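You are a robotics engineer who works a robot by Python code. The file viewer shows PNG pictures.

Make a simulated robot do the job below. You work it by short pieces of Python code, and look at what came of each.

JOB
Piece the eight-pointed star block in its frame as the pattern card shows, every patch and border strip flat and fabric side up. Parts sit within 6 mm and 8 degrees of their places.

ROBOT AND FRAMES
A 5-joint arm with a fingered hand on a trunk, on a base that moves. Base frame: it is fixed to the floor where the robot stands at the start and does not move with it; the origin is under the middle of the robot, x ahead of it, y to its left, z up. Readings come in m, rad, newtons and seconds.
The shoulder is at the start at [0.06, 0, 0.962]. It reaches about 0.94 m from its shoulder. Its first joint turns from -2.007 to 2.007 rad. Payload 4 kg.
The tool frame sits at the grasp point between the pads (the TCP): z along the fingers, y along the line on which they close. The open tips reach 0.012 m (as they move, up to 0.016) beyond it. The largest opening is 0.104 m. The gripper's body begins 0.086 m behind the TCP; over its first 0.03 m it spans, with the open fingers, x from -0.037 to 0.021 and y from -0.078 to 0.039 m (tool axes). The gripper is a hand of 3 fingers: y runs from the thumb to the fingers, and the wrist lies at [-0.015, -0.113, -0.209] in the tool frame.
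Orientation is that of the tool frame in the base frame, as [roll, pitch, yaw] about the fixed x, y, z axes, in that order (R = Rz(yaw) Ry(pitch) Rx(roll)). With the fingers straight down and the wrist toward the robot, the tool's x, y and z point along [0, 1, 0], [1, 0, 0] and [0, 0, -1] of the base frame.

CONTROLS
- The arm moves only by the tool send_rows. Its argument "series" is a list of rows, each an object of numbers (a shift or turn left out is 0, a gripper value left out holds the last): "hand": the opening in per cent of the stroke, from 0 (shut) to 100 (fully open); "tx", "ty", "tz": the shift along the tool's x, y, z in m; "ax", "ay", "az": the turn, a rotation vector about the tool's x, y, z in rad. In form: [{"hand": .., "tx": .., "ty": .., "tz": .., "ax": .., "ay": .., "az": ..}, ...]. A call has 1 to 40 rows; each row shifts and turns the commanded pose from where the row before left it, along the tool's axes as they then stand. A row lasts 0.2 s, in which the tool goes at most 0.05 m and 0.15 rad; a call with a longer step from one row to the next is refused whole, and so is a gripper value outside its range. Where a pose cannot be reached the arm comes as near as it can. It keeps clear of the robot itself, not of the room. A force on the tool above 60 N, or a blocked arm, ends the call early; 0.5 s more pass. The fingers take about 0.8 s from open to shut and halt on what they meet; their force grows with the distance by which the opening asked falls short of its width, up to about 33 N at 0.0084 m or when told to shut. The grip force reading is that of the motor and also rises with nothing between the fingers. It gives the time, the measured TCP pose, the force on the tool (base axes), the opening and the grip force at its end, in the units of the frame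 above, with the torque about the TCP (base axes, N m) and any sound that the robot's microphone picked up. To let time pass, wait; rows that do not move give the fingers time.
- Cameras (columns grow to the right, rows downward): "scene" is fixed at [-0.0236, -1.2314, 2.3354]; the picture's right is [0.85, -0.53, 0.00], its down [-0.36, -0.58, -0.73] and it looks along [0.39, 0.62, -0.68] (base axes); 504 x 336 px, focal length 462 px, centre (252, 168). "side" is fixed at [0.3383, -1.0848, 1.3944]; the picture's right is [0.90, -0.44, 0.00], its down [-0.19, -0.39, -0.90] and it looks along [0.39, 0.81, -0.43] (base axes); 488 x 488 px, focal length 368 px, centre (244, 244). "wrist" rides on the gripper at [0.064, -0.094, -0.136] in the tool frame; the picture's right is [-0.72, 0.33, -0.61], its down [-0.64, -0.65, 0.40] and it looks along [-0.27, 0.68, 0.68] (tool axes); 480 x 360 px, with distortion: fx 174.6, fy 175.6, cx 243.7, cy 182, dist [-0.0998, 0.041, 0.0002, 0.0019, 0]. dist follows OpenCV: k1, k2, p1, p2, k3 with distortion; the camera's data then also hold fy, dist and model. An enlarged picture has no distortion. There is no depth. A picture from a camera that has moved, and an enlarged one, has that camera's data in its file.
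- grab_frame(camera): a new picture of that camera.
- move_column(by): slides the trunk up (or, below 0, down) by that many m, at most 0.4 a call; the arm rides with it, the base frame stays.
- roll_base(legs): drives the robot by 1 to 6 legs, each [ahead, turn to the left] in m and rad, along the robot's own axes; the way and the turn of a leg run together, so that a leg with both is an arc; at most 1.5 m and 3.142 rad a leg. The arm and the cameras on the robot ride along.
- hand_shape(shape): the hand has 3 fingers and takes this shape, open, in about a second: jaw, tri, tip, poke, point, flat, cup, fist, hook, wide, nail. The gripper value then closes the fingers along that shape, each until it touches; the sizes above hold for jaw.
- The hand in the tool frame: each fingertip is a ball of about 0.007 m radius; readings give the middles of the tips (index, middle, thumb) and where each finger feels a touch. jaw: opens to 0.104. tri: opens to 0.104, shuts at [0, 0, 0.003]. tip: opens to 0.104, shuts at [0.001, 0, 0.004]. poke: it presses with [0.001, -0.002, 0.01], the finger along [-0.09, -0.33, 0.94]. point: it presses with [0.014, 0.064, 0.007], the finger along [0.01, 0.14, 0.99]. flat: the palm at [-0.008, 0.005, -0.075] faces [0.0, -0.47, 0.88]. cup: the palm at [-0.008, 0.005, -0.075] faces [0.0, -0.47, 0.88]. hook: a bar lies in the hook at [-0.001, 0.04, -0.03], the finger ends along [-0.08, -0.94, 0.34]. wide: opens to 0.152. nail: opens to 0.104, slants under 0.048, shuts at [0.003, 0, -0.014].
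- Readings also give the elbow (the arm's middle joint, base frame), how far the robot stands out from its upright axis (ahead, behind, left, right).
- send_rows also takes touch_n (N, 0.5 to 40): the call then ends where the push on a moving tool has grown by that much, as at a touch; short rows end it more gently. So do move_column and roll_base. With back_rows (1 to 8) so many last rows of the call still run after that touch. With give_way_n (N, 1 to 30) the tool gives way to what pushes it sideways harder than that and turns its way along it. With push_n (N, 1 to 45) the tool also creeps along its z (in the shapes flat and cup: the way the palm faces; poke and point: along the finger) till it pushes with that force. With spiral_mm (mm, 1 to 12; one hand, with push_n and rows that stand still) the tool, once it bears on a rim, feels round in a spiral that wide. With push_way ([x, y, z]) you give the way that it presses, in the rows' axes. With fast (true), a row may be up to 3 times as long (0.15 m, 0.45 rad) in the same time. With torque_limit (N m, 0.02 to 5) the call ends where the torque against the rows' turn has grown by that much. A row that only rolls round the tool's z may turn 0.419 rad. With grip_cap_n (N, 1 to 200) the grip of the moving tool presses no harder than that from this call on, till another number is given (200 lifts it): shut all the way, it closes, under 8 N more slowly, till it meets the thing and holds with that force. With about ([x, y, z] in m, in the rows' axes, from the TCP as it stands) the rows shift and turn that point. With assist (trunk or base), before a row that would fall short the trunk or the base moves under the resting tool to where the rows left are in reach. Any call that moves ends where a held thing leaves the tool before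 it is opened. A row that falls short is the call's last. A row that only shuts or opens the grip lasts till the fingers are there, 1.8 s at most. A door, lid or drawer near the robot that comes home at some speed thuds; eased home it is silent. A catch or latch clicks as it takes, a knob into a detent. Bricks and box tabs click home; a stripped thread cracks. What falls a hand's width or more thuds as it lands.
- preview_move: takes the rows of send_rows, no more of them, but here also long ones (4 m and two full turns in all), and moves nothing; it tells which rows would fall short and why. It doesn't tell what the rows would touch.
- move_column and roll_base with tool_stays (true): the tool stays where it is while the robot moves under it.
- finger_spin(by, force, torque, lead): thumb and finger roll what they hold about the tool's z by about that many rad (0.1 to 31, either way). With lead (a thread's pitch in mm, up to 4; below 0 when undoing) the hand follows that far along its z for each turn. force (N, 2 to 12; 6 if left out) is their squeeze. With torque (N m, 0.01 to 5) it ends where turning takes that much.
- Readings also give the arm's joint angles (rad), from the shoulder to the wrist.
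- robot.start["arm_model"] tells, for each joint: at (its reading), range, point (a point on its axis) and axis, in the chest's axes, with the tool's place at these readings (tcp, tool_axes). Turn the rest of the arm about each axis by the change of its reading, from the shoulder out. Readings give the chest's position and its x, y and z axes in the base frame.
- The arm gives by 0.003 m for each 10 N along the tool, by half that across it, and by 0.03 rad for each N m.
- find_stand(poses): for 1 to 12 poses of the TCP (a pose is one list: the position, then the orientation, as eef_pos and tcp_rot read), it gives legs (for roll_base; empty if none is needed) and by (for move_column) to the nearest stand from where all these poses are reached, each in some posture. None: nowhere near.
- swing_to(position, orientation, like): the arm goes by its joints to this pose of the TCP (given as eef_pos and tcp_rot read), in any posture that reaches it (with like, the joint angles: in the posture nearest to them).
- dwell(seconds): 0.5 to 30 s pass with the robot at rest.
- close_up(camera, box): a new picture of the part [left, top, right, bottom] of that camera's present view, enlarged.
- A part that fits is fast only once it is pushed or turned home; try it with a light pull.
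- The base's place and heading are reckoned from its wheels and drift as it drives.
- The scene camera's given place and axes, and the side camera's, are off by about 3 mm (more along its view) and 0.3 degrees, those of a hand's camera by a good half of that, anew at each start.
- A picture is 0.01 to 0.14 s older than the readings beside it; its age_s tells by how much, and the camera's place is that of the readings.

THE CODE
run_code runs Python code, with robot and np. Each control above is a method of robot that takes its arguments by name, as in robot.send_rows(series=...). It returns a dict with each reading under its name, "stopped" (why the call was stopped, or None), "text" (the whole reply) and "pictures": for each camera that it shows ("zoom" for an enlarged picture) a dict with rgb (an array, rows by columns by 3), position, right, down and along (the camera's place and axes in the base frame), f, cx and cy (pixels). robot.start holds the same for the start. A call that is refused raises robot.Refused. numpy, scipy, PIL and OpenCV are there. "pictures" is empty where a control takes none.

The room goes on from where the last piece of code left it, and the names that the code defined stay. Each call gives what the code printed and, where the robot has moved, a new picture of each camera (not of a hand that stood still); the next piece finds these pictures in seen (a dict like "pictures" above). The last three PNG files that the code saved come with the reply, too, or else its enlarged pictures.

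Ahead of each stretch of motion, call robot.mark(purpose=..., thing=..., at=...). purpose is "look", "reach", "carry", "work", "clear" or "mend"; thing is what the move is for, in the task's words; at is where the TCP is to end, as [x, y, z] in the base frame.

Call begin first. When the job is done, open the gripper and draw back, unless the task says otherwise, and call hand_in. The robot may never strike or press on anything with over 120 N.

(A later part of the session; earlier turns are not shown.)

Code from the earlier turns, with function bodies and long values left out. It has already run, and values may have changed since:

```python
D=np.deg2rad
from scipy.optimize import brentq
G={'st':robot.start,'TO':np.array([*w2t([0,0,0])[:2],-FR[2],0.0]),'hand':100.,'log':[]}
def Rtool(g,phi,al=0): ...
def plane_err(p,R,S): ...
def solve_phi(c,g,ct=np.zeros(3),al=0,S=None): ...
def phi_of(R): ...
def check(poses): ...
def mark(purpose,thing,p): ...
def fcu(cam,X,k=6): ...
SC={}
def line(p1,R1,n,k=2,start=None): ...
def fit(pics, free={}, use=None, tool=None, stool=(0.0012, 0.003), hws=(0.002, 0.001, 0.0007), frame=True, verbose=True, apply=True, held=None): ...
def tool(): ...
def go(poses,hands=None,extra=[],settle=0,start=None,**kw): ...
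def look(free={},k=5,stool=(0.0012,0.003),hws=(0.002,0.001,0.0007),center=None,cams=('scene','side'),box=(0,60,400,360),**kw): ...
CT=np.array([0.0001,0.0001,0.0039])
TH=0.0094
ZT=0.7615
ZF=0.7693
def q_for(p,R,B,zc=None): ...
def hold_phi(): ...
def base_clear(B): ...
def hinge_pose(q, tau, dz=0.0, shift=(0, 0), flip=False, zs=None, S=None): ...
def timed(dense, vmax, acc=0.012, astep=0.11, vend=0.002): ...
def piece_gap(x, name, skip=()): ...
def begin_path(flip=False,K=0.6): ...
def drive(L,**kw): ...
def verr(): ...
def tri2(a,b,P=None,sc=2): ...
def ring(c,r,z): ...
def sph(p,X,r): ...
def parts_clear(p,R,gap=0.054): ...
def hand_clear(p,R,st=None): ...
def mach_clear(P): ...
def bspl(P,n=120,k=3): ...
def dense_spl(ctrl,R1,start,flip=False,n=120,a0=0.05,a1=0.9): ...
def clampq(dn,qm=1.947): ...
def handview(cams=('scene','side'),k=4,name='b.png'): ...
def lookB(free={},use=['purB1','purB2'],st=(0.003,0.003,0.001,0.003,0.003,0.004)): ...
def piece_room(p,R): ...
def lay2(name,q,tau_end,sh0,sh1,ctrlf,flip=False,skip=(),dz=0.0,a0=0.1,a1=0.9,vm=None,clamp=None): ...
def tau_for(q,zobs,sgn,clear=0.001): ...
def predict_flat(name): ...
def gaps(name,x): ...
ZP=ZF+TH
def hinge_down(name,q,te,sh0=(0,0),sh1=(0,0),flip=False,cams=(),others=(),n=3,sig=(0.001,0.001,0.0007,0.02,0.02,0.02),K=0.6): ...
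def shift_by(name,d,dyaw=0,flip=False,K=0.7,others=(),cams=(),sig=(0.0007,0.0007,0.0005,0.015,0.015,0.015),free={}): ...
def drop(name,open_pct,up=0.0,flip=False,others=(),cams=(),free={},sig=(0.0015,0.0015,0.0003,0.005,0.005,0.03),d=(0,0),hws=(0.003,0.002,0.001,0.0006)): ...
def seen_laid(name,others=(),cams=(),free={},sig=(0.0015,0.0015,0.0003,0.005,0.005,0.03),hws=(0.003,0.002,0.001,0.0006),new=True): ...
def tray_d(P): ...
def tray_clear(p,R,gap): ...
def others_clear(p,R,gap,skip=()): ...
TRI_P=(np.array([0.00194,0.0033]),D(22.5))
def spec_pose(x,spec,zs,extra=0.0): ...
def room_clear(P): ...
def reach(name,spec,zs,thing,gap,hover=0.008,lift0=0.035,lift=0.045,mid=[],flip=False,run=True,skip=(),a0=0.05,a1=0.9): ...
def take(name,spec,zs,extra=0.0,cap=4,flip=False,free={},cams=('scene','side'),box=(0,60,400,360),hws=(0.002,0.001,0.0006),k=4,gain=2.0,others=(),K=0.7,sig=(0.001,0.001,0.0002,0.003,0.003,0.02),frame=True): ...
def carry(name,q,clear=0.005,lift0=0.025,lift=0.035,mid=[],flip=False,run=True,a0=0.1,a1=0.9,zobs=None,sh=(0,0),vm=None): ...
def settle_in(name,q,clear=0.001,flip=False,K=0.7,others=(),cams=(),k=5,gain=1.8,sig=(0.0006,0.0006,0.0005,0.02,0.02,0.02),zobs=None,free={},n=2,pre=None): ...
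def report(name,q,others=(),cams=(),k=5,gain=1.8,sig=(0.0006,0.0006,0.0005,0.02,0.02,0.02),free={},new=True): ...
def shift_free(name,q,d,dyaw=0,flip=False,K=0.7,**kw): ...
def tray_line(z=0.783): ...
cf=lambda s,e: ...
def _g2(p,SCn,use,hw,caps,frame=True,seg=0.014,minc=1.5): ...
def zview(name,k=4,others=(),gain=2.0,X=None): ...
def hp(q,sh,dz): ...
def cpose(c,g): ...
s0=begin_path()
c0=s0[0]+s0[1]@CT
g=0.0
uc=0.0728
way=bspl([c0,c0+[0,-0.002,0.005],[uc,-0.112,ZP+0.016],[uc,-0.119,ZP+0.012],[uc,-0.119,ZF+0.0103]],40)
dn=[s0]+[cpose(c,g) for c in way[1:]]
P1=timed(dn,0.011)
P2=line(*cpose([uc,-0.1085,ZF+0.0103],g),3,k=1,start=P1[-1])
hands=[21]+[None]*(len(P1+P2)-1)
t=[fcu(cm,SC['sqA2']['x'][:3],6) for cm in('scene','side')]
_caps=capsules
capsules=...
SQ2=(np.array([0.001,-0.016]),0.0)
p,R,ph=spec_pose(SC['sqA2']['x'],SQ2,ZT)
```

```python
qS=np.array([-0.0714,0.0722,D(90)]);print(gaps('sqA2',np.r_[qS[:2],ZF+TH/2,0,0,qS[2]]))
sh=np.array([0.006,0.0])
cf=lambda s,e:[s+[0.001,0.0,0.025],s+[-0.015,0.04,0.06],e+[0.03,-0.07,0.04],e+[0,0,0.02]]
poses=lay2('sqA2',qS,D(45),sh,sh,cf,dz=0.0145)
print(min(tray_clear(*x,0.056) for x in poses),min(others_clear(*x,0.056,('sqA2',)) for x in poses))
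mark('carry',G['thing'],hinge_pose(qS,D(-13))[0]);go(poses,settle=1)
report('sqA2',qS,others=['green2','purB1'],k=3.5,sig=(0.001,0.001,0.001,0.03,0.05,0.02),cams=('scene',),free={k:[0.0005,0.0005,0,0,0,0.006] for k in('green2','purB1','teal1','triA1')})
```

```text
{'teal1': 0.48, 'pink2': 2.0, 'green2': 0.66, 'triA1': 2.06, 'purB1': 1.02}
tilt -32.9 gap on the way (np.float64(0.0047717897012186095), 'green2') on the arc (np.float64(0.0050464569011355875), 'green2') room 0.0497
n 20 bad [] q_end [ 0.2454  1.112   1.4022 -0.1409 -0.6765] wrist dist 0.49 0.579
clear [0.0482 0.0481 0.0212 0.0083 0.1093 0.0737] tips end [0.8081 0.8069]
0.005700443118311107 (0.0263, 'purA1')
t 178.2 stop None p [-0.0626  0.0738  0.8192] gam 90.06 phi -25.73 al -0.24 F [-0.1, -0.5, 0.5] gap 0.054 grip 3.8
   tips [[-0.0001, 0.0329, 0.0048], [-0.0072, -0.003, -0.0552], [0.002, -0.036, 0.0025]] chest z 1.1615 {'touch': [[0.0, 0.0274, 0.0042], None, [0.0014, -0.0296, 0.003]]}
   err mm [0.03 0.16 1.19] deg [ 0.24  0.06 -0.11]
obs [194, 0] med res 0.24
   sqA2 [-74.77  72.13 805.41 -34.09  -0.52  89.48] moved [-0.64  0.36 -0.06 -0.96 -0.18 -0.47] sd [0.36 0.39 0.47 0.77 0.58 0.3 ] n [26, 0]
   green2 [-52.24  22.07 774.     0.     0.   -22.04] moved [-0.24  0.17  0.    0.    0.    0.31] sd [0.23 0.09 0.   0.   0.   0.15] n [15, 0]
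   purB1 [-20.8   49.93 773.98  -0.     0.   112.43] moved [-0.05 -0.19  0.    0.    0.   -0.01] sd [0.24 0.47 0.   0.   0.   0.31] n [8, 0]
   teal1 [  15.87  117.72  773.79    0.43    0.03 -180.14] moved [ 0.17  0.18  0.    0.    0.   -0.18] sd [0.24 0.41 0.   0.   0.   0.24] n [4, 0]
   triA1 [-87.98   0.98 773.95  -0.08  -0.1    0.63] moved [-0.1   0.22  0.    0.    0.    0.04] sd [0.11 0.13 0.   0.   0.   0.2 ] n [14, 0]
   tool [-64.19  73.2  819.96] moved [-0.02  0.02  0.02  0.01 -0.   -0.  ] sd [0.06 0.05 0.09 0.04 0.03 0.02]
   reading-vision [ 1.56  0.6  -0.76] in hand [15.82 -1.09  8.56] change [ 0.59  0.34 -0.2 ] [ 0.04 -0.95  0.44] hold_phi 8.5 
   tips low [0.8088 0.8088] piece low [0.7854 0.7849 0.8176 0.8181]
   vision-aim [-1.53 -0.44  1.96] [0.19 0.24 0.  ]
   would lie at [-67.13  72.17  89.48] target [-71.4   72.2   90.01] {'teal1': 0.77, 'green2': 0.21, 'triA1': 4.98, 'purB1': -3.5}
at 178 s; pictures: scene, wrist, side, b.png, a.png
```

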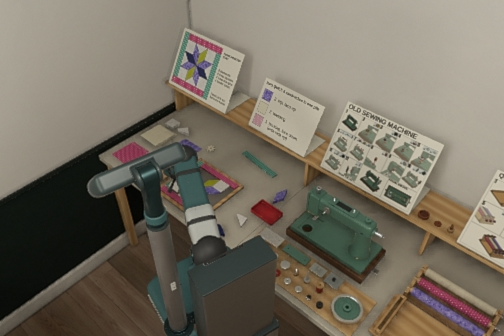

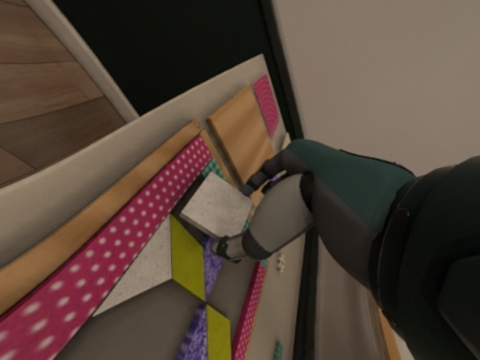

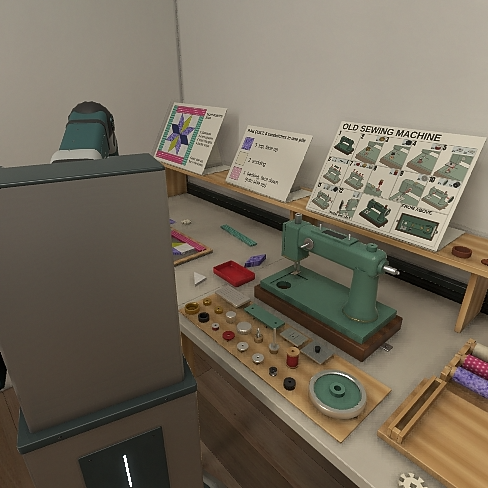

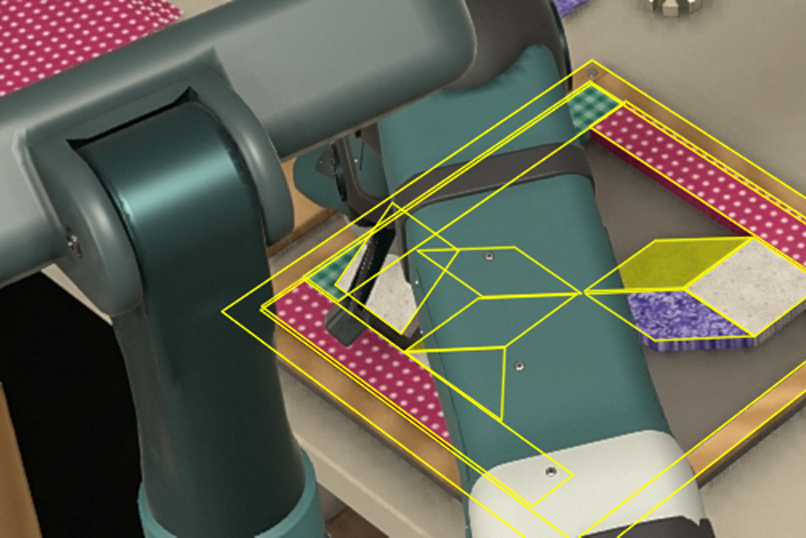

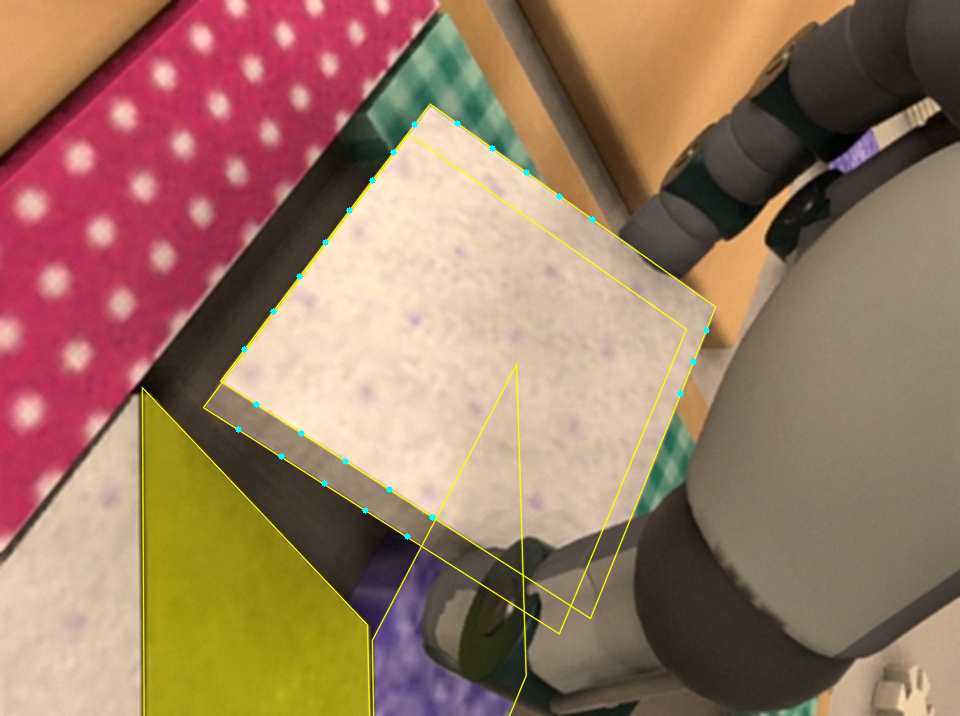

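```python
qS=np.array([-0.0712,0.0722,D(90.1)]);s0=begin_path(K=0.7)
def hp(q,sh,dz,t=0.0):
    for _ in range(5): t=phi_of(hinge_pose(q,t,dz,sh)[1])-D(hold_phi())
    return hinge_pose(q,t,dz,sh)
A=hp(qS,(0.0052,0.0),0.001);print(np.round((A[0]-s0[0])*1e3,2),piece_gap(A[2],'sqA2'))
mark('carry',G['thing'],hinge_pose(qS,D(-13))[0]);go(line(*A[:2],3,start=s0),settle=1)
report('sqA2',qS,others=['green2','purB1'],k=3.5,sig=(0.001,0.001,0.001,0.03,0.06,0.02),free={k:[0.0003,0.0005,0,0,0,0.006] for k in('green2','teal1')})
```

```text
[  0.15  -0.02 -13.85] (np.float64(0.0006913205354431781), 'green2')
t 179.1 stop None p [-0.0637  0.0748  0.8062] gam 90.98 phi -26.64 al -0.24 F [-1.0, 0.4, 0.0] gap 0.054 grip 3.4
   tips [[-0.0001, 0.0329, 0.0048], [-0.0072, -0.003, -0.0552], [0.002, -0.036, 0.0025]] chest z 1.1614 {'touch': [[-0.0002, 0.028, 0.0041], None, [0.0009, -0.03, 0.0023]]}
   err mm [-0.1   1.52  0.67] deg [ 0.24 -0.28  0.22]
obs [192] med res 0.22
   sqA2 [-74.51  72.9  791.93 -35.26  -0.47  90.33] moved [-0.06 -0.03  0.09 -0.31 -0.03 -0.02] sd [0.36 0.4  0.47 0.77 0.59 0.31] n [25]
   green2 [-52.35  22.07 774.     0.     0.   -21.89] moved [-0.11  0.    0.    0.    0.    0.15] sd [0.2  0.1  0.   0.   0.   0.16] n [13]
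   teal1 [  15.99  117.78  773.79    0.43    0.03 -180.21] moved [ 0.11  0.06  0.    0.    0.   -0.07] sd [0.15 0.38 0.   0.   0.   0.23] n [12]
   tool [-64.12  74.17 806.57] moved [-0.   -0.01  0.02  0.    0.01  0.  ] sd [0.06 0.05 0.08 0.04 0.03 0.02]
   reading-vision [ 0.44  0.68 -0.37] in hand [15.83 -1.11  8.48] change [ 0.01 -0.02 -0.08] [-0.01 -0.32  0.03] hold_phi 8.9 
   tips low [0.7954 0.7955] piece low [0.7715 0.771  0.8047 0.8051]
   vision-aim [-0.54  0.85  1.04] [ 0.11 -0.03  0.27]
   would lie at [-66.45  73.05  90.33] target [-71.2   72.2   90.11] {'teal1': -0.01, 'green2': 1.41, 'purB1': -4.14}
at 179 s; pictures: scene, wrist, side, a.png
```

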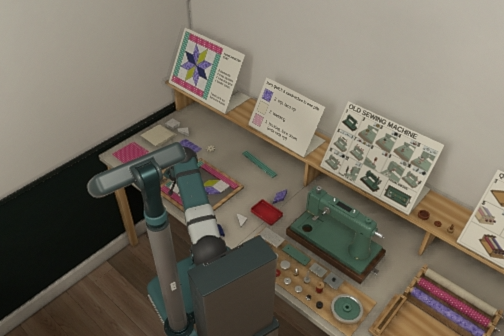

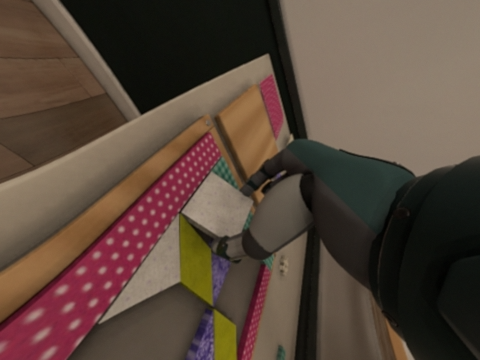

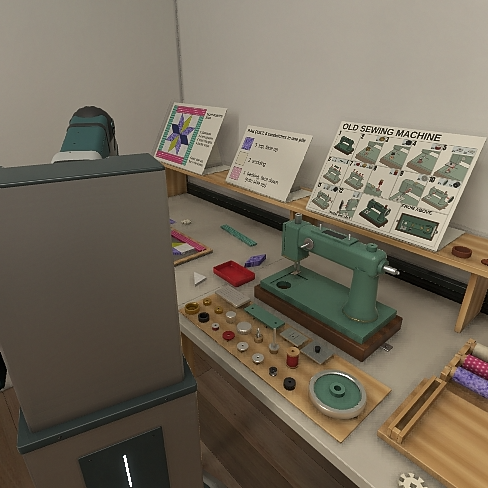

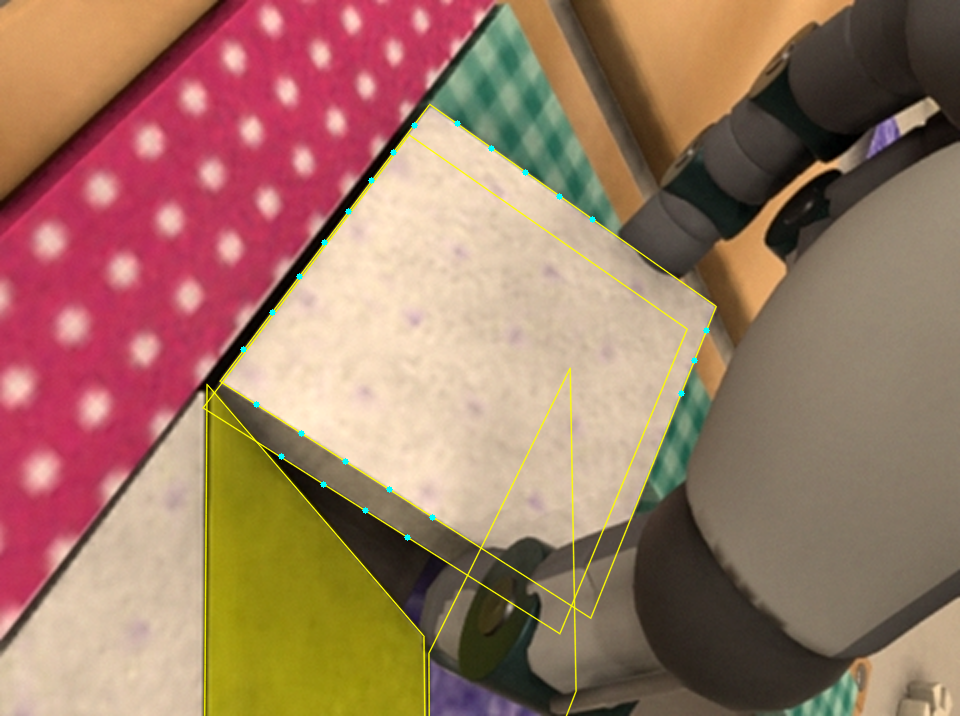

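```python
qS=np.array([-0.0709,0.0725,D(90.2)]);te=tau_for(qS,(ZP,ZP),-1,0.0019);print(np.rad2deg(te))
hinge_down('sqA2',qS,te,(0.0044,0.0003),(0,0),others=['green2','purB1'],sig=(0.001,0.001,0.0007,0.02,0.03,0.02),K=0.7);zview('sqA2',k=3.5,others=['green2','purB1'],gain=1.6)
```

```text
-15.950455374826817
move [  4.01  -0.14 -14.41]
t 180.1 stop None p [-0.0572  0.0743  0.7922] gam 90.97 phi -26.93 al 0.23 F [0.1, 0.0, 0.5] gap 0.054 grip 4.1
   tips [[-0.0001, 0.0329, 0.0048], [-0.0072, -0.003, -0.0552], [0.002, -0.036, 0.0025]] chest z 1.1615 {'touch': [[-0.0005, 0.0275, 0.0039], None, [0.001, -0.0297, 0.003]]}
   err mm [2.78 0.49 0.36] deg [-0.23 -0.21  0.11]
tilt now -15.9
obs [188] med res 0.23
   sqA2 [-71.55  71.39 781.94 -16.35   0.    90.22] moved [-0.08 -0.11 -0.05 -0.45  0.19 -0.18] sd [0.41 0.46 0.44 0.44 0.44 0.41] n [22]
   tool [-58.1   72.86 791.99] moved [-0.   -0.01  0.   -0.01  0.01 -0.  ] sd [0.06 0.04 0.06 0.04 0.03 0.02]
   reading-vision [0.93 1.4  0.21] in hand [16.55 -1.17  2.94] change [ 0.1  -0.1   0.01] [ 0.26 -0.45  0.1 ] hold_phi -10.3 
   tips low [0.7806 0.7811] piece low [0.7692 0.7692 0.7856 0.7856]
   vision-aim [ 1.85 -0.91  0.15] [-0.29  0.02  0.18]
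   would lie at [-69.04  71.4   90.22] target [-70.9   72.5   90.21] {'teal1': 1.7, 'pink2': 4.27, 'green2': -0.28, 'triA1': 3.08, 'purB1': -1.49}
at 180 s; pictures: scene, wrist, side, a.png
```

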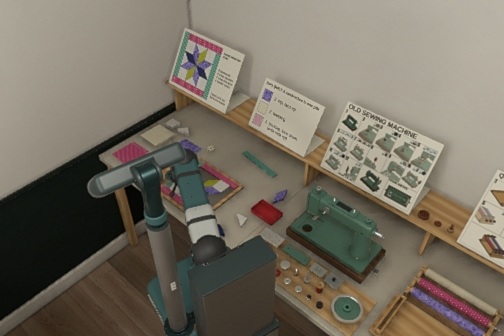

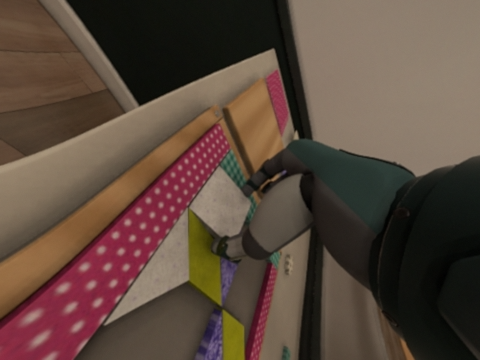

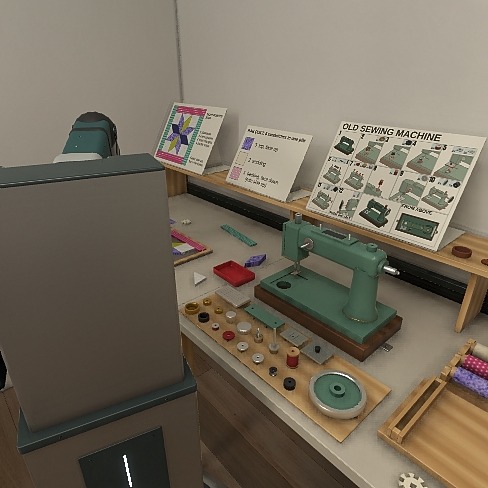

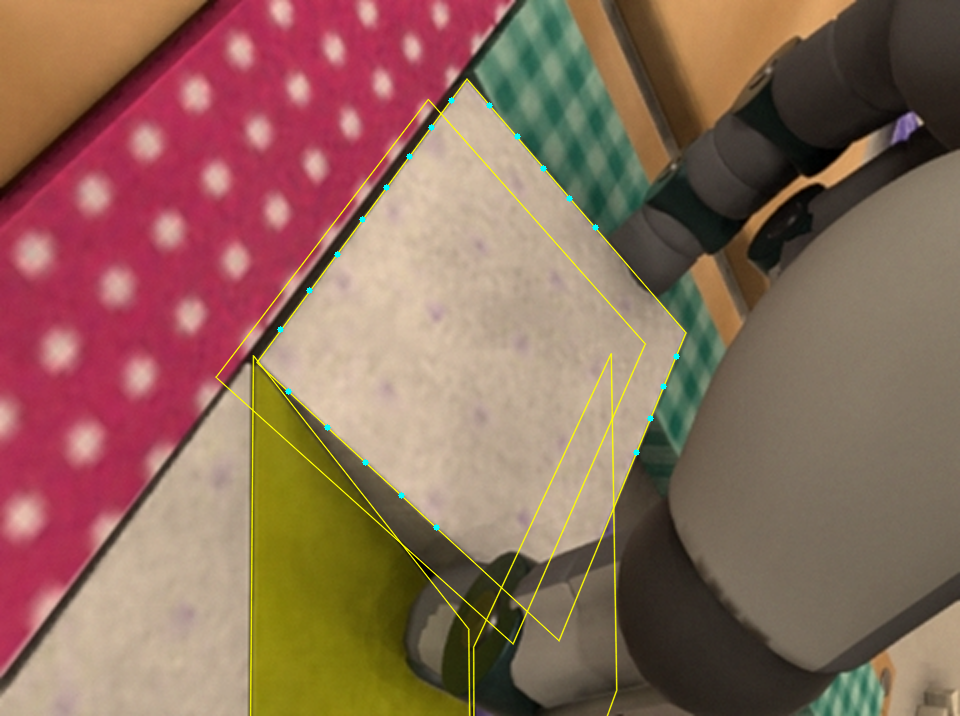

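```python
shift_by('sqA2',[-0.0021,0.0009,-0.0002],K=0.8,others=['green2','purB1'],free={'pink2':[0.0005,0.0003,0,0,0,0.003]});zview('sqA2',k=3.5,others=['green2','purB1'],gain=1.6)
```

```text
move [-1.74  0.7  -0.18]
t 180.9 stop None p [-0.0608  0.0738  0.7897] gam 91.07 phi -27.10 al -0.29 F [0.9, -0.7, 0.7] gap 0.0539 grip 4.5
   tips [[-0.0001, 0.0329, 0.0048], [-0.0072, -0.003, -0.0552], [0.0012, -0.037, 0.0028]] chest z 1.1614 {'touch': [[0.0, 0.0283, 0.0041], None, [-0.0002, -0.0312, 0.002]]}
   err mm [-0.55  0.02 -2.09] deg [ 0.29 -0.2   0.02]
tilt now -15.0
obs [180] med res 0.21
   sqA2 [-73.21  71.78 781.55 -15.    -0.1   90.52] moved [ 0.5  -0.25  0.02 -0.01  0.14  0.17] sd [0.32 0.36 0.33 0.37 0.36 0.39] n [22]
   pink2 [-118.23   15.97  774.      0.      0.     90.06] moved [-0.04  0.05  0.    0.    0.    0.03] sd [0.09 0.1  0.   0.   0.   0.06] n [60]
   tool [-60.18  73.51 791.24] moved [-0.05  0.02  0.02 -0.02  0.01 -0.01] sd [0.09 0.07 0.07 0.04 0.03 0.03]
   reading-vision [-0.58  0.25 -1.54] in hand [16.04 -1.47  2.73] change [-0.48 -0.28  0.25] [ 0.03 -0.02 -0.19] hold_phi -11.9 
   tips low [0.7801 0.7802] piece low [0.7695 0.7694 0.7845 0.7846]
   vision-aim [ 0.03 -0.23 -0.54] [ 0.13 -0.01  0.17]
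   would lie at [-71.    71.82  90.52] {'teal1': 1.14, 'pink2': 2.25, 'green2': 0.29, 'triA1': 2.0, 'purB1': 0.32}
at 181 s; pictures: scene, wrist, side, a.png
```

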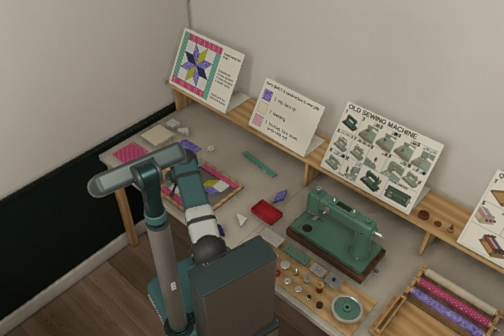

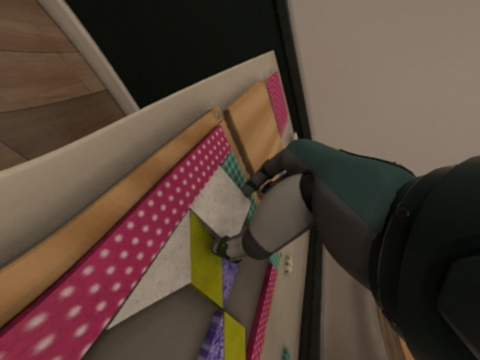

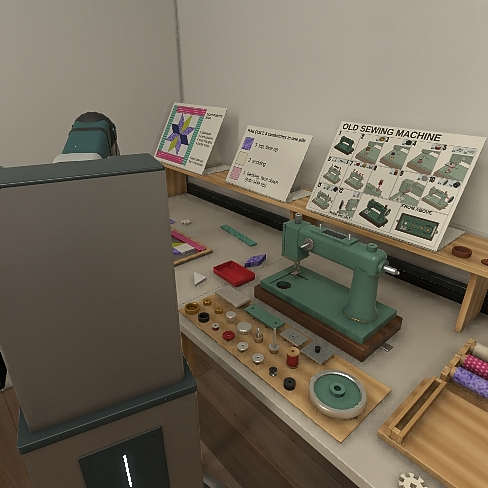

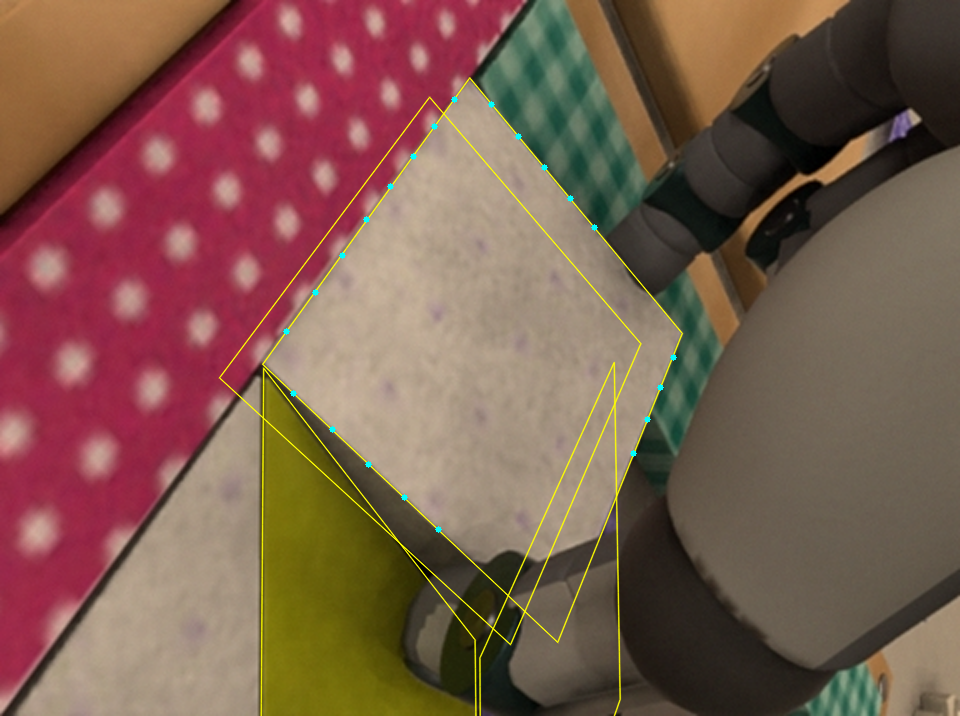

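```python
drop('sqA2',61,others=['green2','purB1'],cams=('scene',),sig=(0.0015,0.001,0.001,0.03,0.04,0.02),hws=(0.002,0.001,0.0006));zview('sqA2',gain=1.6,others=['green2','purB1'],k=3.5)
```

```text
t 182.1 stop None p [-0.0612  0.074   0.7898] gam 91.07 phi -27.10 al -0.29 F [0.6, 0.3, 0.1] gap 0.063 grip 0.1
   tips [[0.0005, 0.0379, 0.0044], [-0.0076, -0.0041, -0.0481], [0.0002, -0.0396, 0.0029]] chest z 1.1614 {}
obs [188, 0] med res 0.22
   sqA2 [-71.11  72.02 774.04  -0.01   0.06  90.45] moved [-0.1   0.21  0.04 -0.01  0.06 -0.06] sd [0.5  0.5  0.52 0.3  0.35 0.36] n [27, 0]
   tool [-60.68  73.74 791.48] moved [-0.01 -0.    0.   -0.01  0.01  0.  ] sd [0.06 0.04 0.06 0.04 0.03 0.02]
   gaps {'teal1': 0.97, 'pink2': 2.17, 'green2': 0.47, 'triA1': 2.08, 'purB1': 0.46}
at 182 s; pictures: scene, wrist, side, b.png, a.png
```

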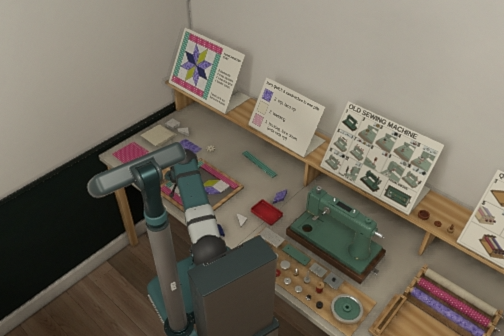

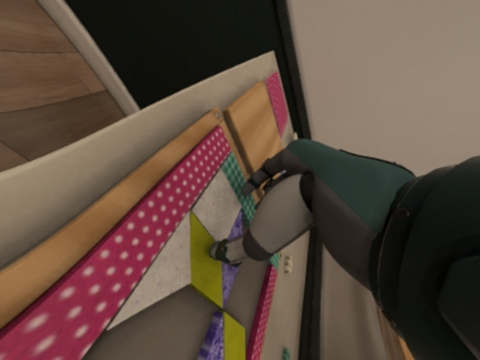

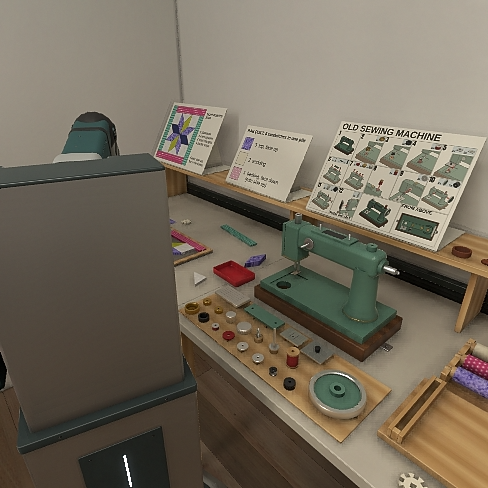

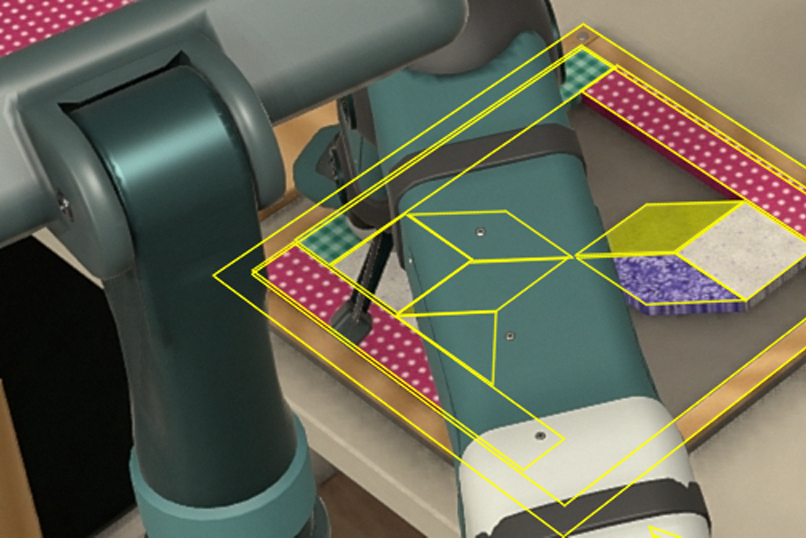

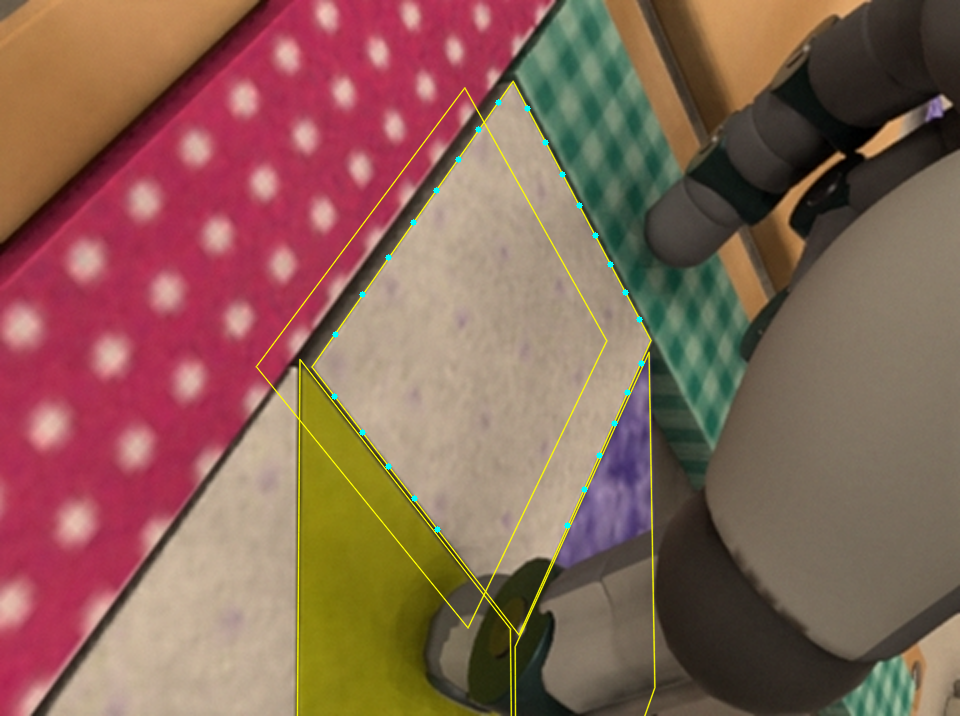

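```python
def pose_any(c2,g,zs,S,flip=False):
    c=np.array([c2[0],c2[1],zs+0.0078]);ph=np.linspace(-1.1,1.1,45);e=[plane_err(c-Rtool(g,a)@CT,Rtool(g,a),S) for a in ph]
    for i in range(44):
        if e[i]*e[i+1]<0:
            a=brentq(lambda a:plane_err(c-Rtool(g,a)@CT,Rtool(g,a),S),ph[i],ph[i+1]);R=Rtool(g,a);return c-R@CT,R,a
    return None
TASK={'triL':((0.003,0.086),-67.5,ZP),'teal_pick':((0.323,-0.095),-7.4,ZT),'teal':((-0.016,-0.118),-90,ZF+0.006),'triB_M':((0.246,0.37),-16,ZT),'triB_P':((0.245,0.376),29,ZT),
 'triR':((-0.003,-0.086),112.5,ZP),'triF':((0.086,0.003),157.5,ZP),'navy_pick':((-0.12,-0.237),-28,ZT),'navyL':((0.021,0.051),-45,ZP),'navyR':((-0.02,-0.05),-45,ZF),
 'purA_pick':((0.212,-0.32),-67.5,ZT),'purF':((0.051,0.021),-45,ZP),'purN':((-0.05,-0.02),-45,ZP),'sqB_pick':((0.241,0.455),2.7,ZT),'sqB_pick2':((0.241,0.487),2.7,ZT),'sqF':((0.072,0.055),0,ZP),'sqN':((-0.055,-0.071),-90,ZP)}
def table(B,zc):
    S=np.array([B[0]+0.06*np.cos(B[2]),B[1]+0.06*np.sin(B[2]),zc]);print('base',np.round(B[:2],3),np.rad2deg(B[2]).round(0),'S',S.round(3),'clear %.3f'%base_clear(np.array([B]))[0])
    for k,(c,g,zs) in TASK.items():
        r=pose_any(c,D(g),zs,S)
        if r is None: print('  ',k,'none');continue
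        q_,e_,dd,ok=q_for(r[0],r[1],B,zc);print('   %-10s phi %5.1f dist %.3f ok %d'%(k,np.rad2deg(r[2]),dd,ok and e_[0]<0.002),np.rad2deg(q_).round(0))
table([-0.365,0.19,D(40)],1.161);table([-0.34,0.185,D(40)],1.161)
```

```text
base [-0.365  0.19 ] 40.0 S [-0.319  0.229  1.161] clear 0.035
   triL       phi  35.1 dist 0.274 ok 1 [ 70.  64. 146. -79.  49.]
   teal_pick  phi -15.2 dist 0.625 ok 1 [ 67.  74.  65.   2. -24.]
   teal       phi  33.8 dist 0.357 ok 1 [ 94.  58. 131. -57.  48.]
   triB_M     phi  22.3 dist 0.481 ok 1 [ 29.  61. 105. -28.  34.]
   triB_P     phi -11.3 dist 0.500 ok 1 [ 26.  59. 101. -19. -18.]
   triR       phi  22.6 dist 0.617 ok 1 [  81.   72.   68.   82. -145.]
   triF       phi  -4.0 dist 0.598 ok 0 [ 68.  68.  74.  75. 173.]
   navy_pick  phi -34.3 dist 0.407 ok 1 [105.  58. 121. -48. -49.]
   navyL      phi  10.5 dist 0.309 ok 1 [ 71.  50. 140. -48.  17.]
   navyR      phi  -0.1 dist 0.341 ok 1 [ 85.  51. 134. -42.  -0.]
   purA_pick  phi  15.4 dist 0.660 ok 1 [88. 81. 50.  9. 25.]
   purF       phi   9.5 dist 0.345 ok 1 [ 73.  50. 133. -41.  16.]
   purN       phi  -0.1 dist 0.300 ok 1 [ 85.  49. 142. -48.  -0.]
   sqB_pick   phi  13.1 dist 0.512 ok 1 [ 21.  61.  98. -18.  21.]
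   sqB_pick2  phi  15.3 dist 0.521 ok 1 [ 18.  62.  96. -18.  25.]
   sqF        phi -18.9 dist 0.345 ok 1 [ 63.  50. 133. -44. -30.]
   sqN        phi  33.1 dist 0.307 ok 1 [ 94.  59. 140. -67.  47.]
base [-0.34   0.185] 40.0 S [-0.294  0.224  1.161] clear 0.025
   triL       phi  33.2 dist 0.258 ok 0 [ 71.  65. 149. -82.  47.]
   teal_pick  phi -15.7 dist 0.601 ok 1 [ 67.  70.  73.  -3. -25.]
   teal       phi  30.9 dist 0.342 ok 1 [ 96.  57. 134. -58.  45.]
   triB_M     phi  23.3 dist 0.459 ok 1 [ 28.  59. 110. -32.  36.]
   triB_P     phi -10.5 dist 0.479 ok 1 [ 25.  58. 106. -22. -17.]
   triR       phi  20.7 dist 0.593 ok 1 [  82.   69.   76.   77. -148.]
   triF       phi  -4.8 dist 0.575 ok 0 [ 69.  65.  81.  71. 172.]
   navy_pick  phi -37.5 dist 0.393 ok 1 [107.  59. 124. -54. -52.]
   navyL      phi   9.5 dist 0.289 ok 1 [ 73.  51. 143. -52.  16.]
   navyR      phi  -1.5 dist 0.322 ok 1 [ 87.  51. 137. -45.  -2.]
   purA_pick  phi  14.4 dist 0.641 ok 1 [89. 77. 59.  5. 23.]
   purF       phi   8.6 dist 0.325 ok 1 [ 74.  50. 137. -45.  14.]
   purN       phi  -1.6 dist 0.282 ok 1 [ 87.  50. 145. -51.  -3.]
   sqB_pick   phi  14.1 dist 0.491 ok 1 [ 19.  60. 103. -22.  23.]
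   sqB_pick2  phi  16.5 dist 0.501 ok 1 [ 17.  61. 101. -21.  26.]
   sqF        phi -19.5 dist 0.323 ok 1 [ 64.  50. 137. -49. -30.]
   sqN        phi  29.9 dist 0.293 ok 1 [ 97.  58. 143. -67.  44.]
at 182 s; pictures: none, as the robot has not moved
```

```python
G['fine']=('triA2',)
t=[fcu(cm,SC['triA2']['x'][:3],6) for cm in('scene','side')]
_caps=capsules;capsules=lambda *a,**k:[(np.zeros(3),np.zeros(3)+0.001,0.001)]
try: fit(t,free={'triA2':[0.002,0.002,0,0,0,0.03]})
finally: capsules=_caps
reach('triA2',TRI_P,ZT,'white triangle patch',0.045,hover=0.009,lift=0.045,lift0=0.035)
look({'triA2':[0.001,0.001,0,0,0,0.02]},center=SC['triA2']['x'][:3]);verr();zview('triA2',gain=1.5,k=4)
```

```text
obs [17, 18] med res 0.31
   triA2 [  -8.49 -279.81  766.2     0.      0.    -33.21] moved [-1.29 -0.21  0.    0.    0.    0.29] sd [0.12 0.14 0.   0.   0.   0.23] n [17, 18]
n 21 bad [] q_end [ 0.8366  1.0377  2.2166 -0.9667  0.8542] wrist dist 0.37 0.581
clear [0.0581 0.0555 0.0351 0.085  0.1463 0.0866] tray 0.0157 pieces (0.0113, 'sqA2')
t 186.9 stop None p [-0.0037 -0.2796  0.7808] gam -10.55 phi 34.55 al -0.31 F [0.9, -0.5, -0.8] gap 0.0451 grip 0.0
   tips [[-0.0002, 0.029, 0.0038], [-0.0089, -0.0044, -0.0473], [-0.0001, -0.0307, 0.0026]] chest z 1.1614 {}
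   err mm [ 1.9   0.71 -0.65] deg [-0.14 -0.29  0.17]
obs [189, 0, 13] med res 0.41
   triA2 [  -8.24 -279.6   766.2     0.      0.    -33.19] moved [0.25 0.21 0.   0.   0.   0.02] sd [0.14 0.16 0.   0.   0.   0.26] n [18, 0, 13]
   tool [  -4.35 -279.93  781.81] moved [-0.66 -0.29  1.01  0.18  0.11  0.21] sd [0.09 0.13 0.16 0.03 0.04 0.03]
   vision-aim [1.24 0.42 0.36] [ 0.03 -0.18  0.38]
at 187 s; pictures: scene, wrist, side, b.png, a.png
```

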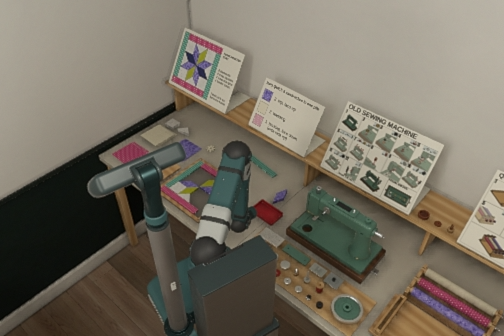

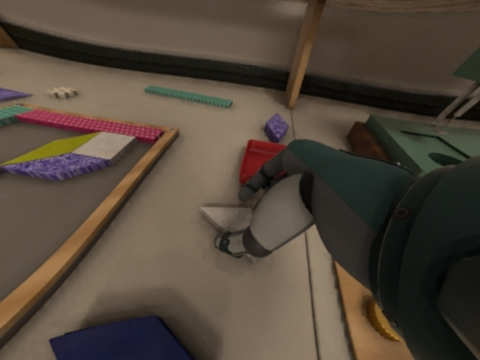

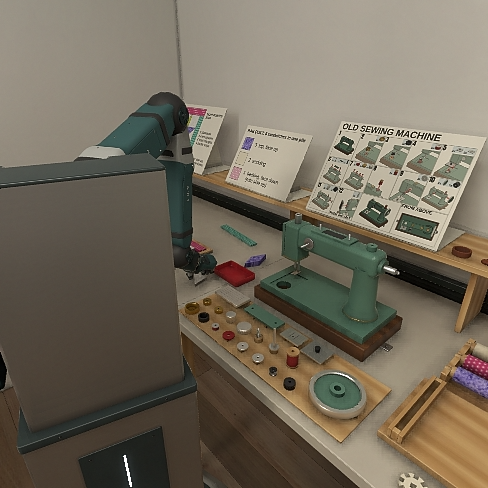

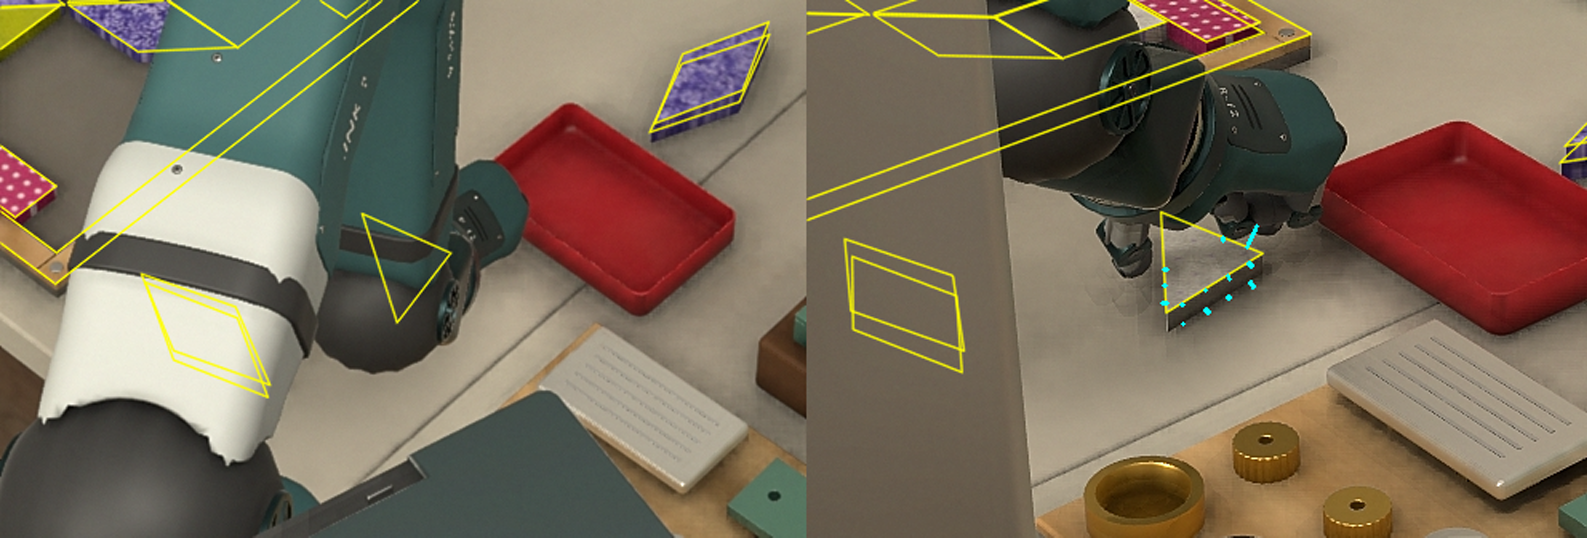

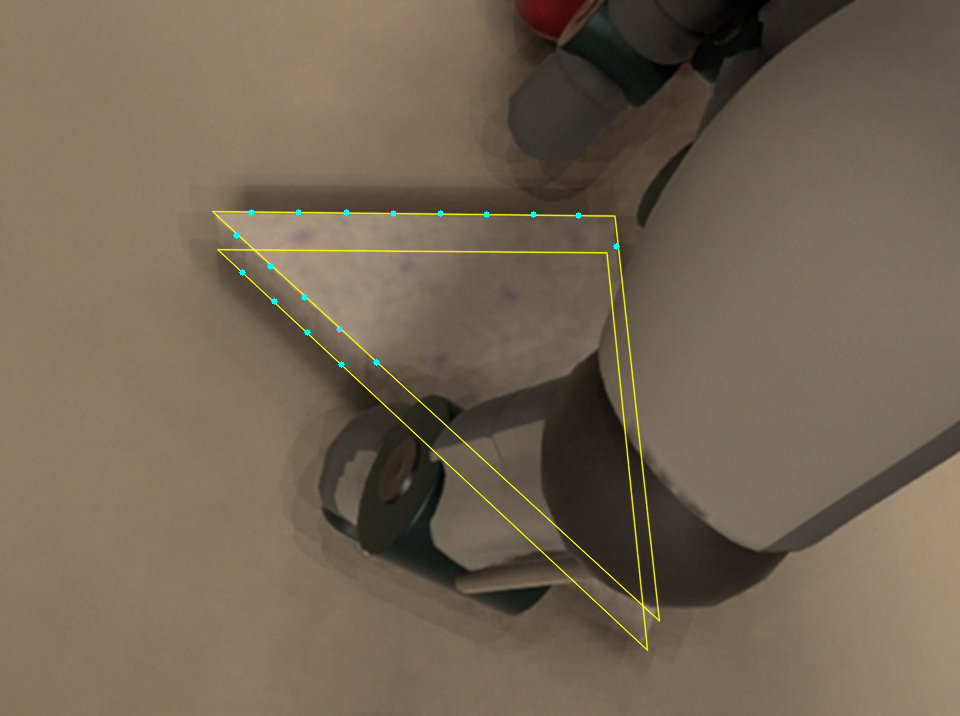

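```python
take('triA2',TRI_P,ZT,extra=0.0005,gain=1.6,k=4,K=0.7)
```

```text
t 188.6 stop None p [-0.0048 -0.2799  0.7723] gam -10.55 phi 34.55 al -0.31 F [-0.4, 0.2, 2.8] gap 0.0308 grip 3.9
   tips [[0.0006, 0.0202, 0.0034], [-0.0089, -0.0048, -0.0491], [0.001, -0.0248, 0.0026]] chest z 1.1614 {'touch': [[-0.0035, 0.018, 0.0065], None, [-0.0016, -0.0231, 0.0048]]}
   err mm [ 0.53  0.21 -0.65] deg [-0.15 -0.29  0.15]
obs [174, 0, 8] med res 0.41
   triA2 [ -10.29 -279.69  766.13    0.01   -0.02  -33.31] moved [-1.01 -0.28 -0.07  0.01 -0.02 -0.12] sd [0.2  0.21 0.17 0.16 0.17 0.27] n [15, 0, 8]
   tool [  -5.23 -280.03  773.06] moved [ 0.02 -0.07  0.05  0.    0.02  0.02] sd [0.09 0.13 0.15 0.02 0.04 0.03]
   vision-aim [0.1  0.11 0.11] [ 0.05 -0.11  0.37]
   in hand [-4.42 -5.05  5.37] hold_phi 34.7 tips above its bottom [2.1 2.1] pinch in piece [3.6 4.7 3.8] 23.0
at 189 s; pictures: scene, wrist, side, b.png, a.png
```

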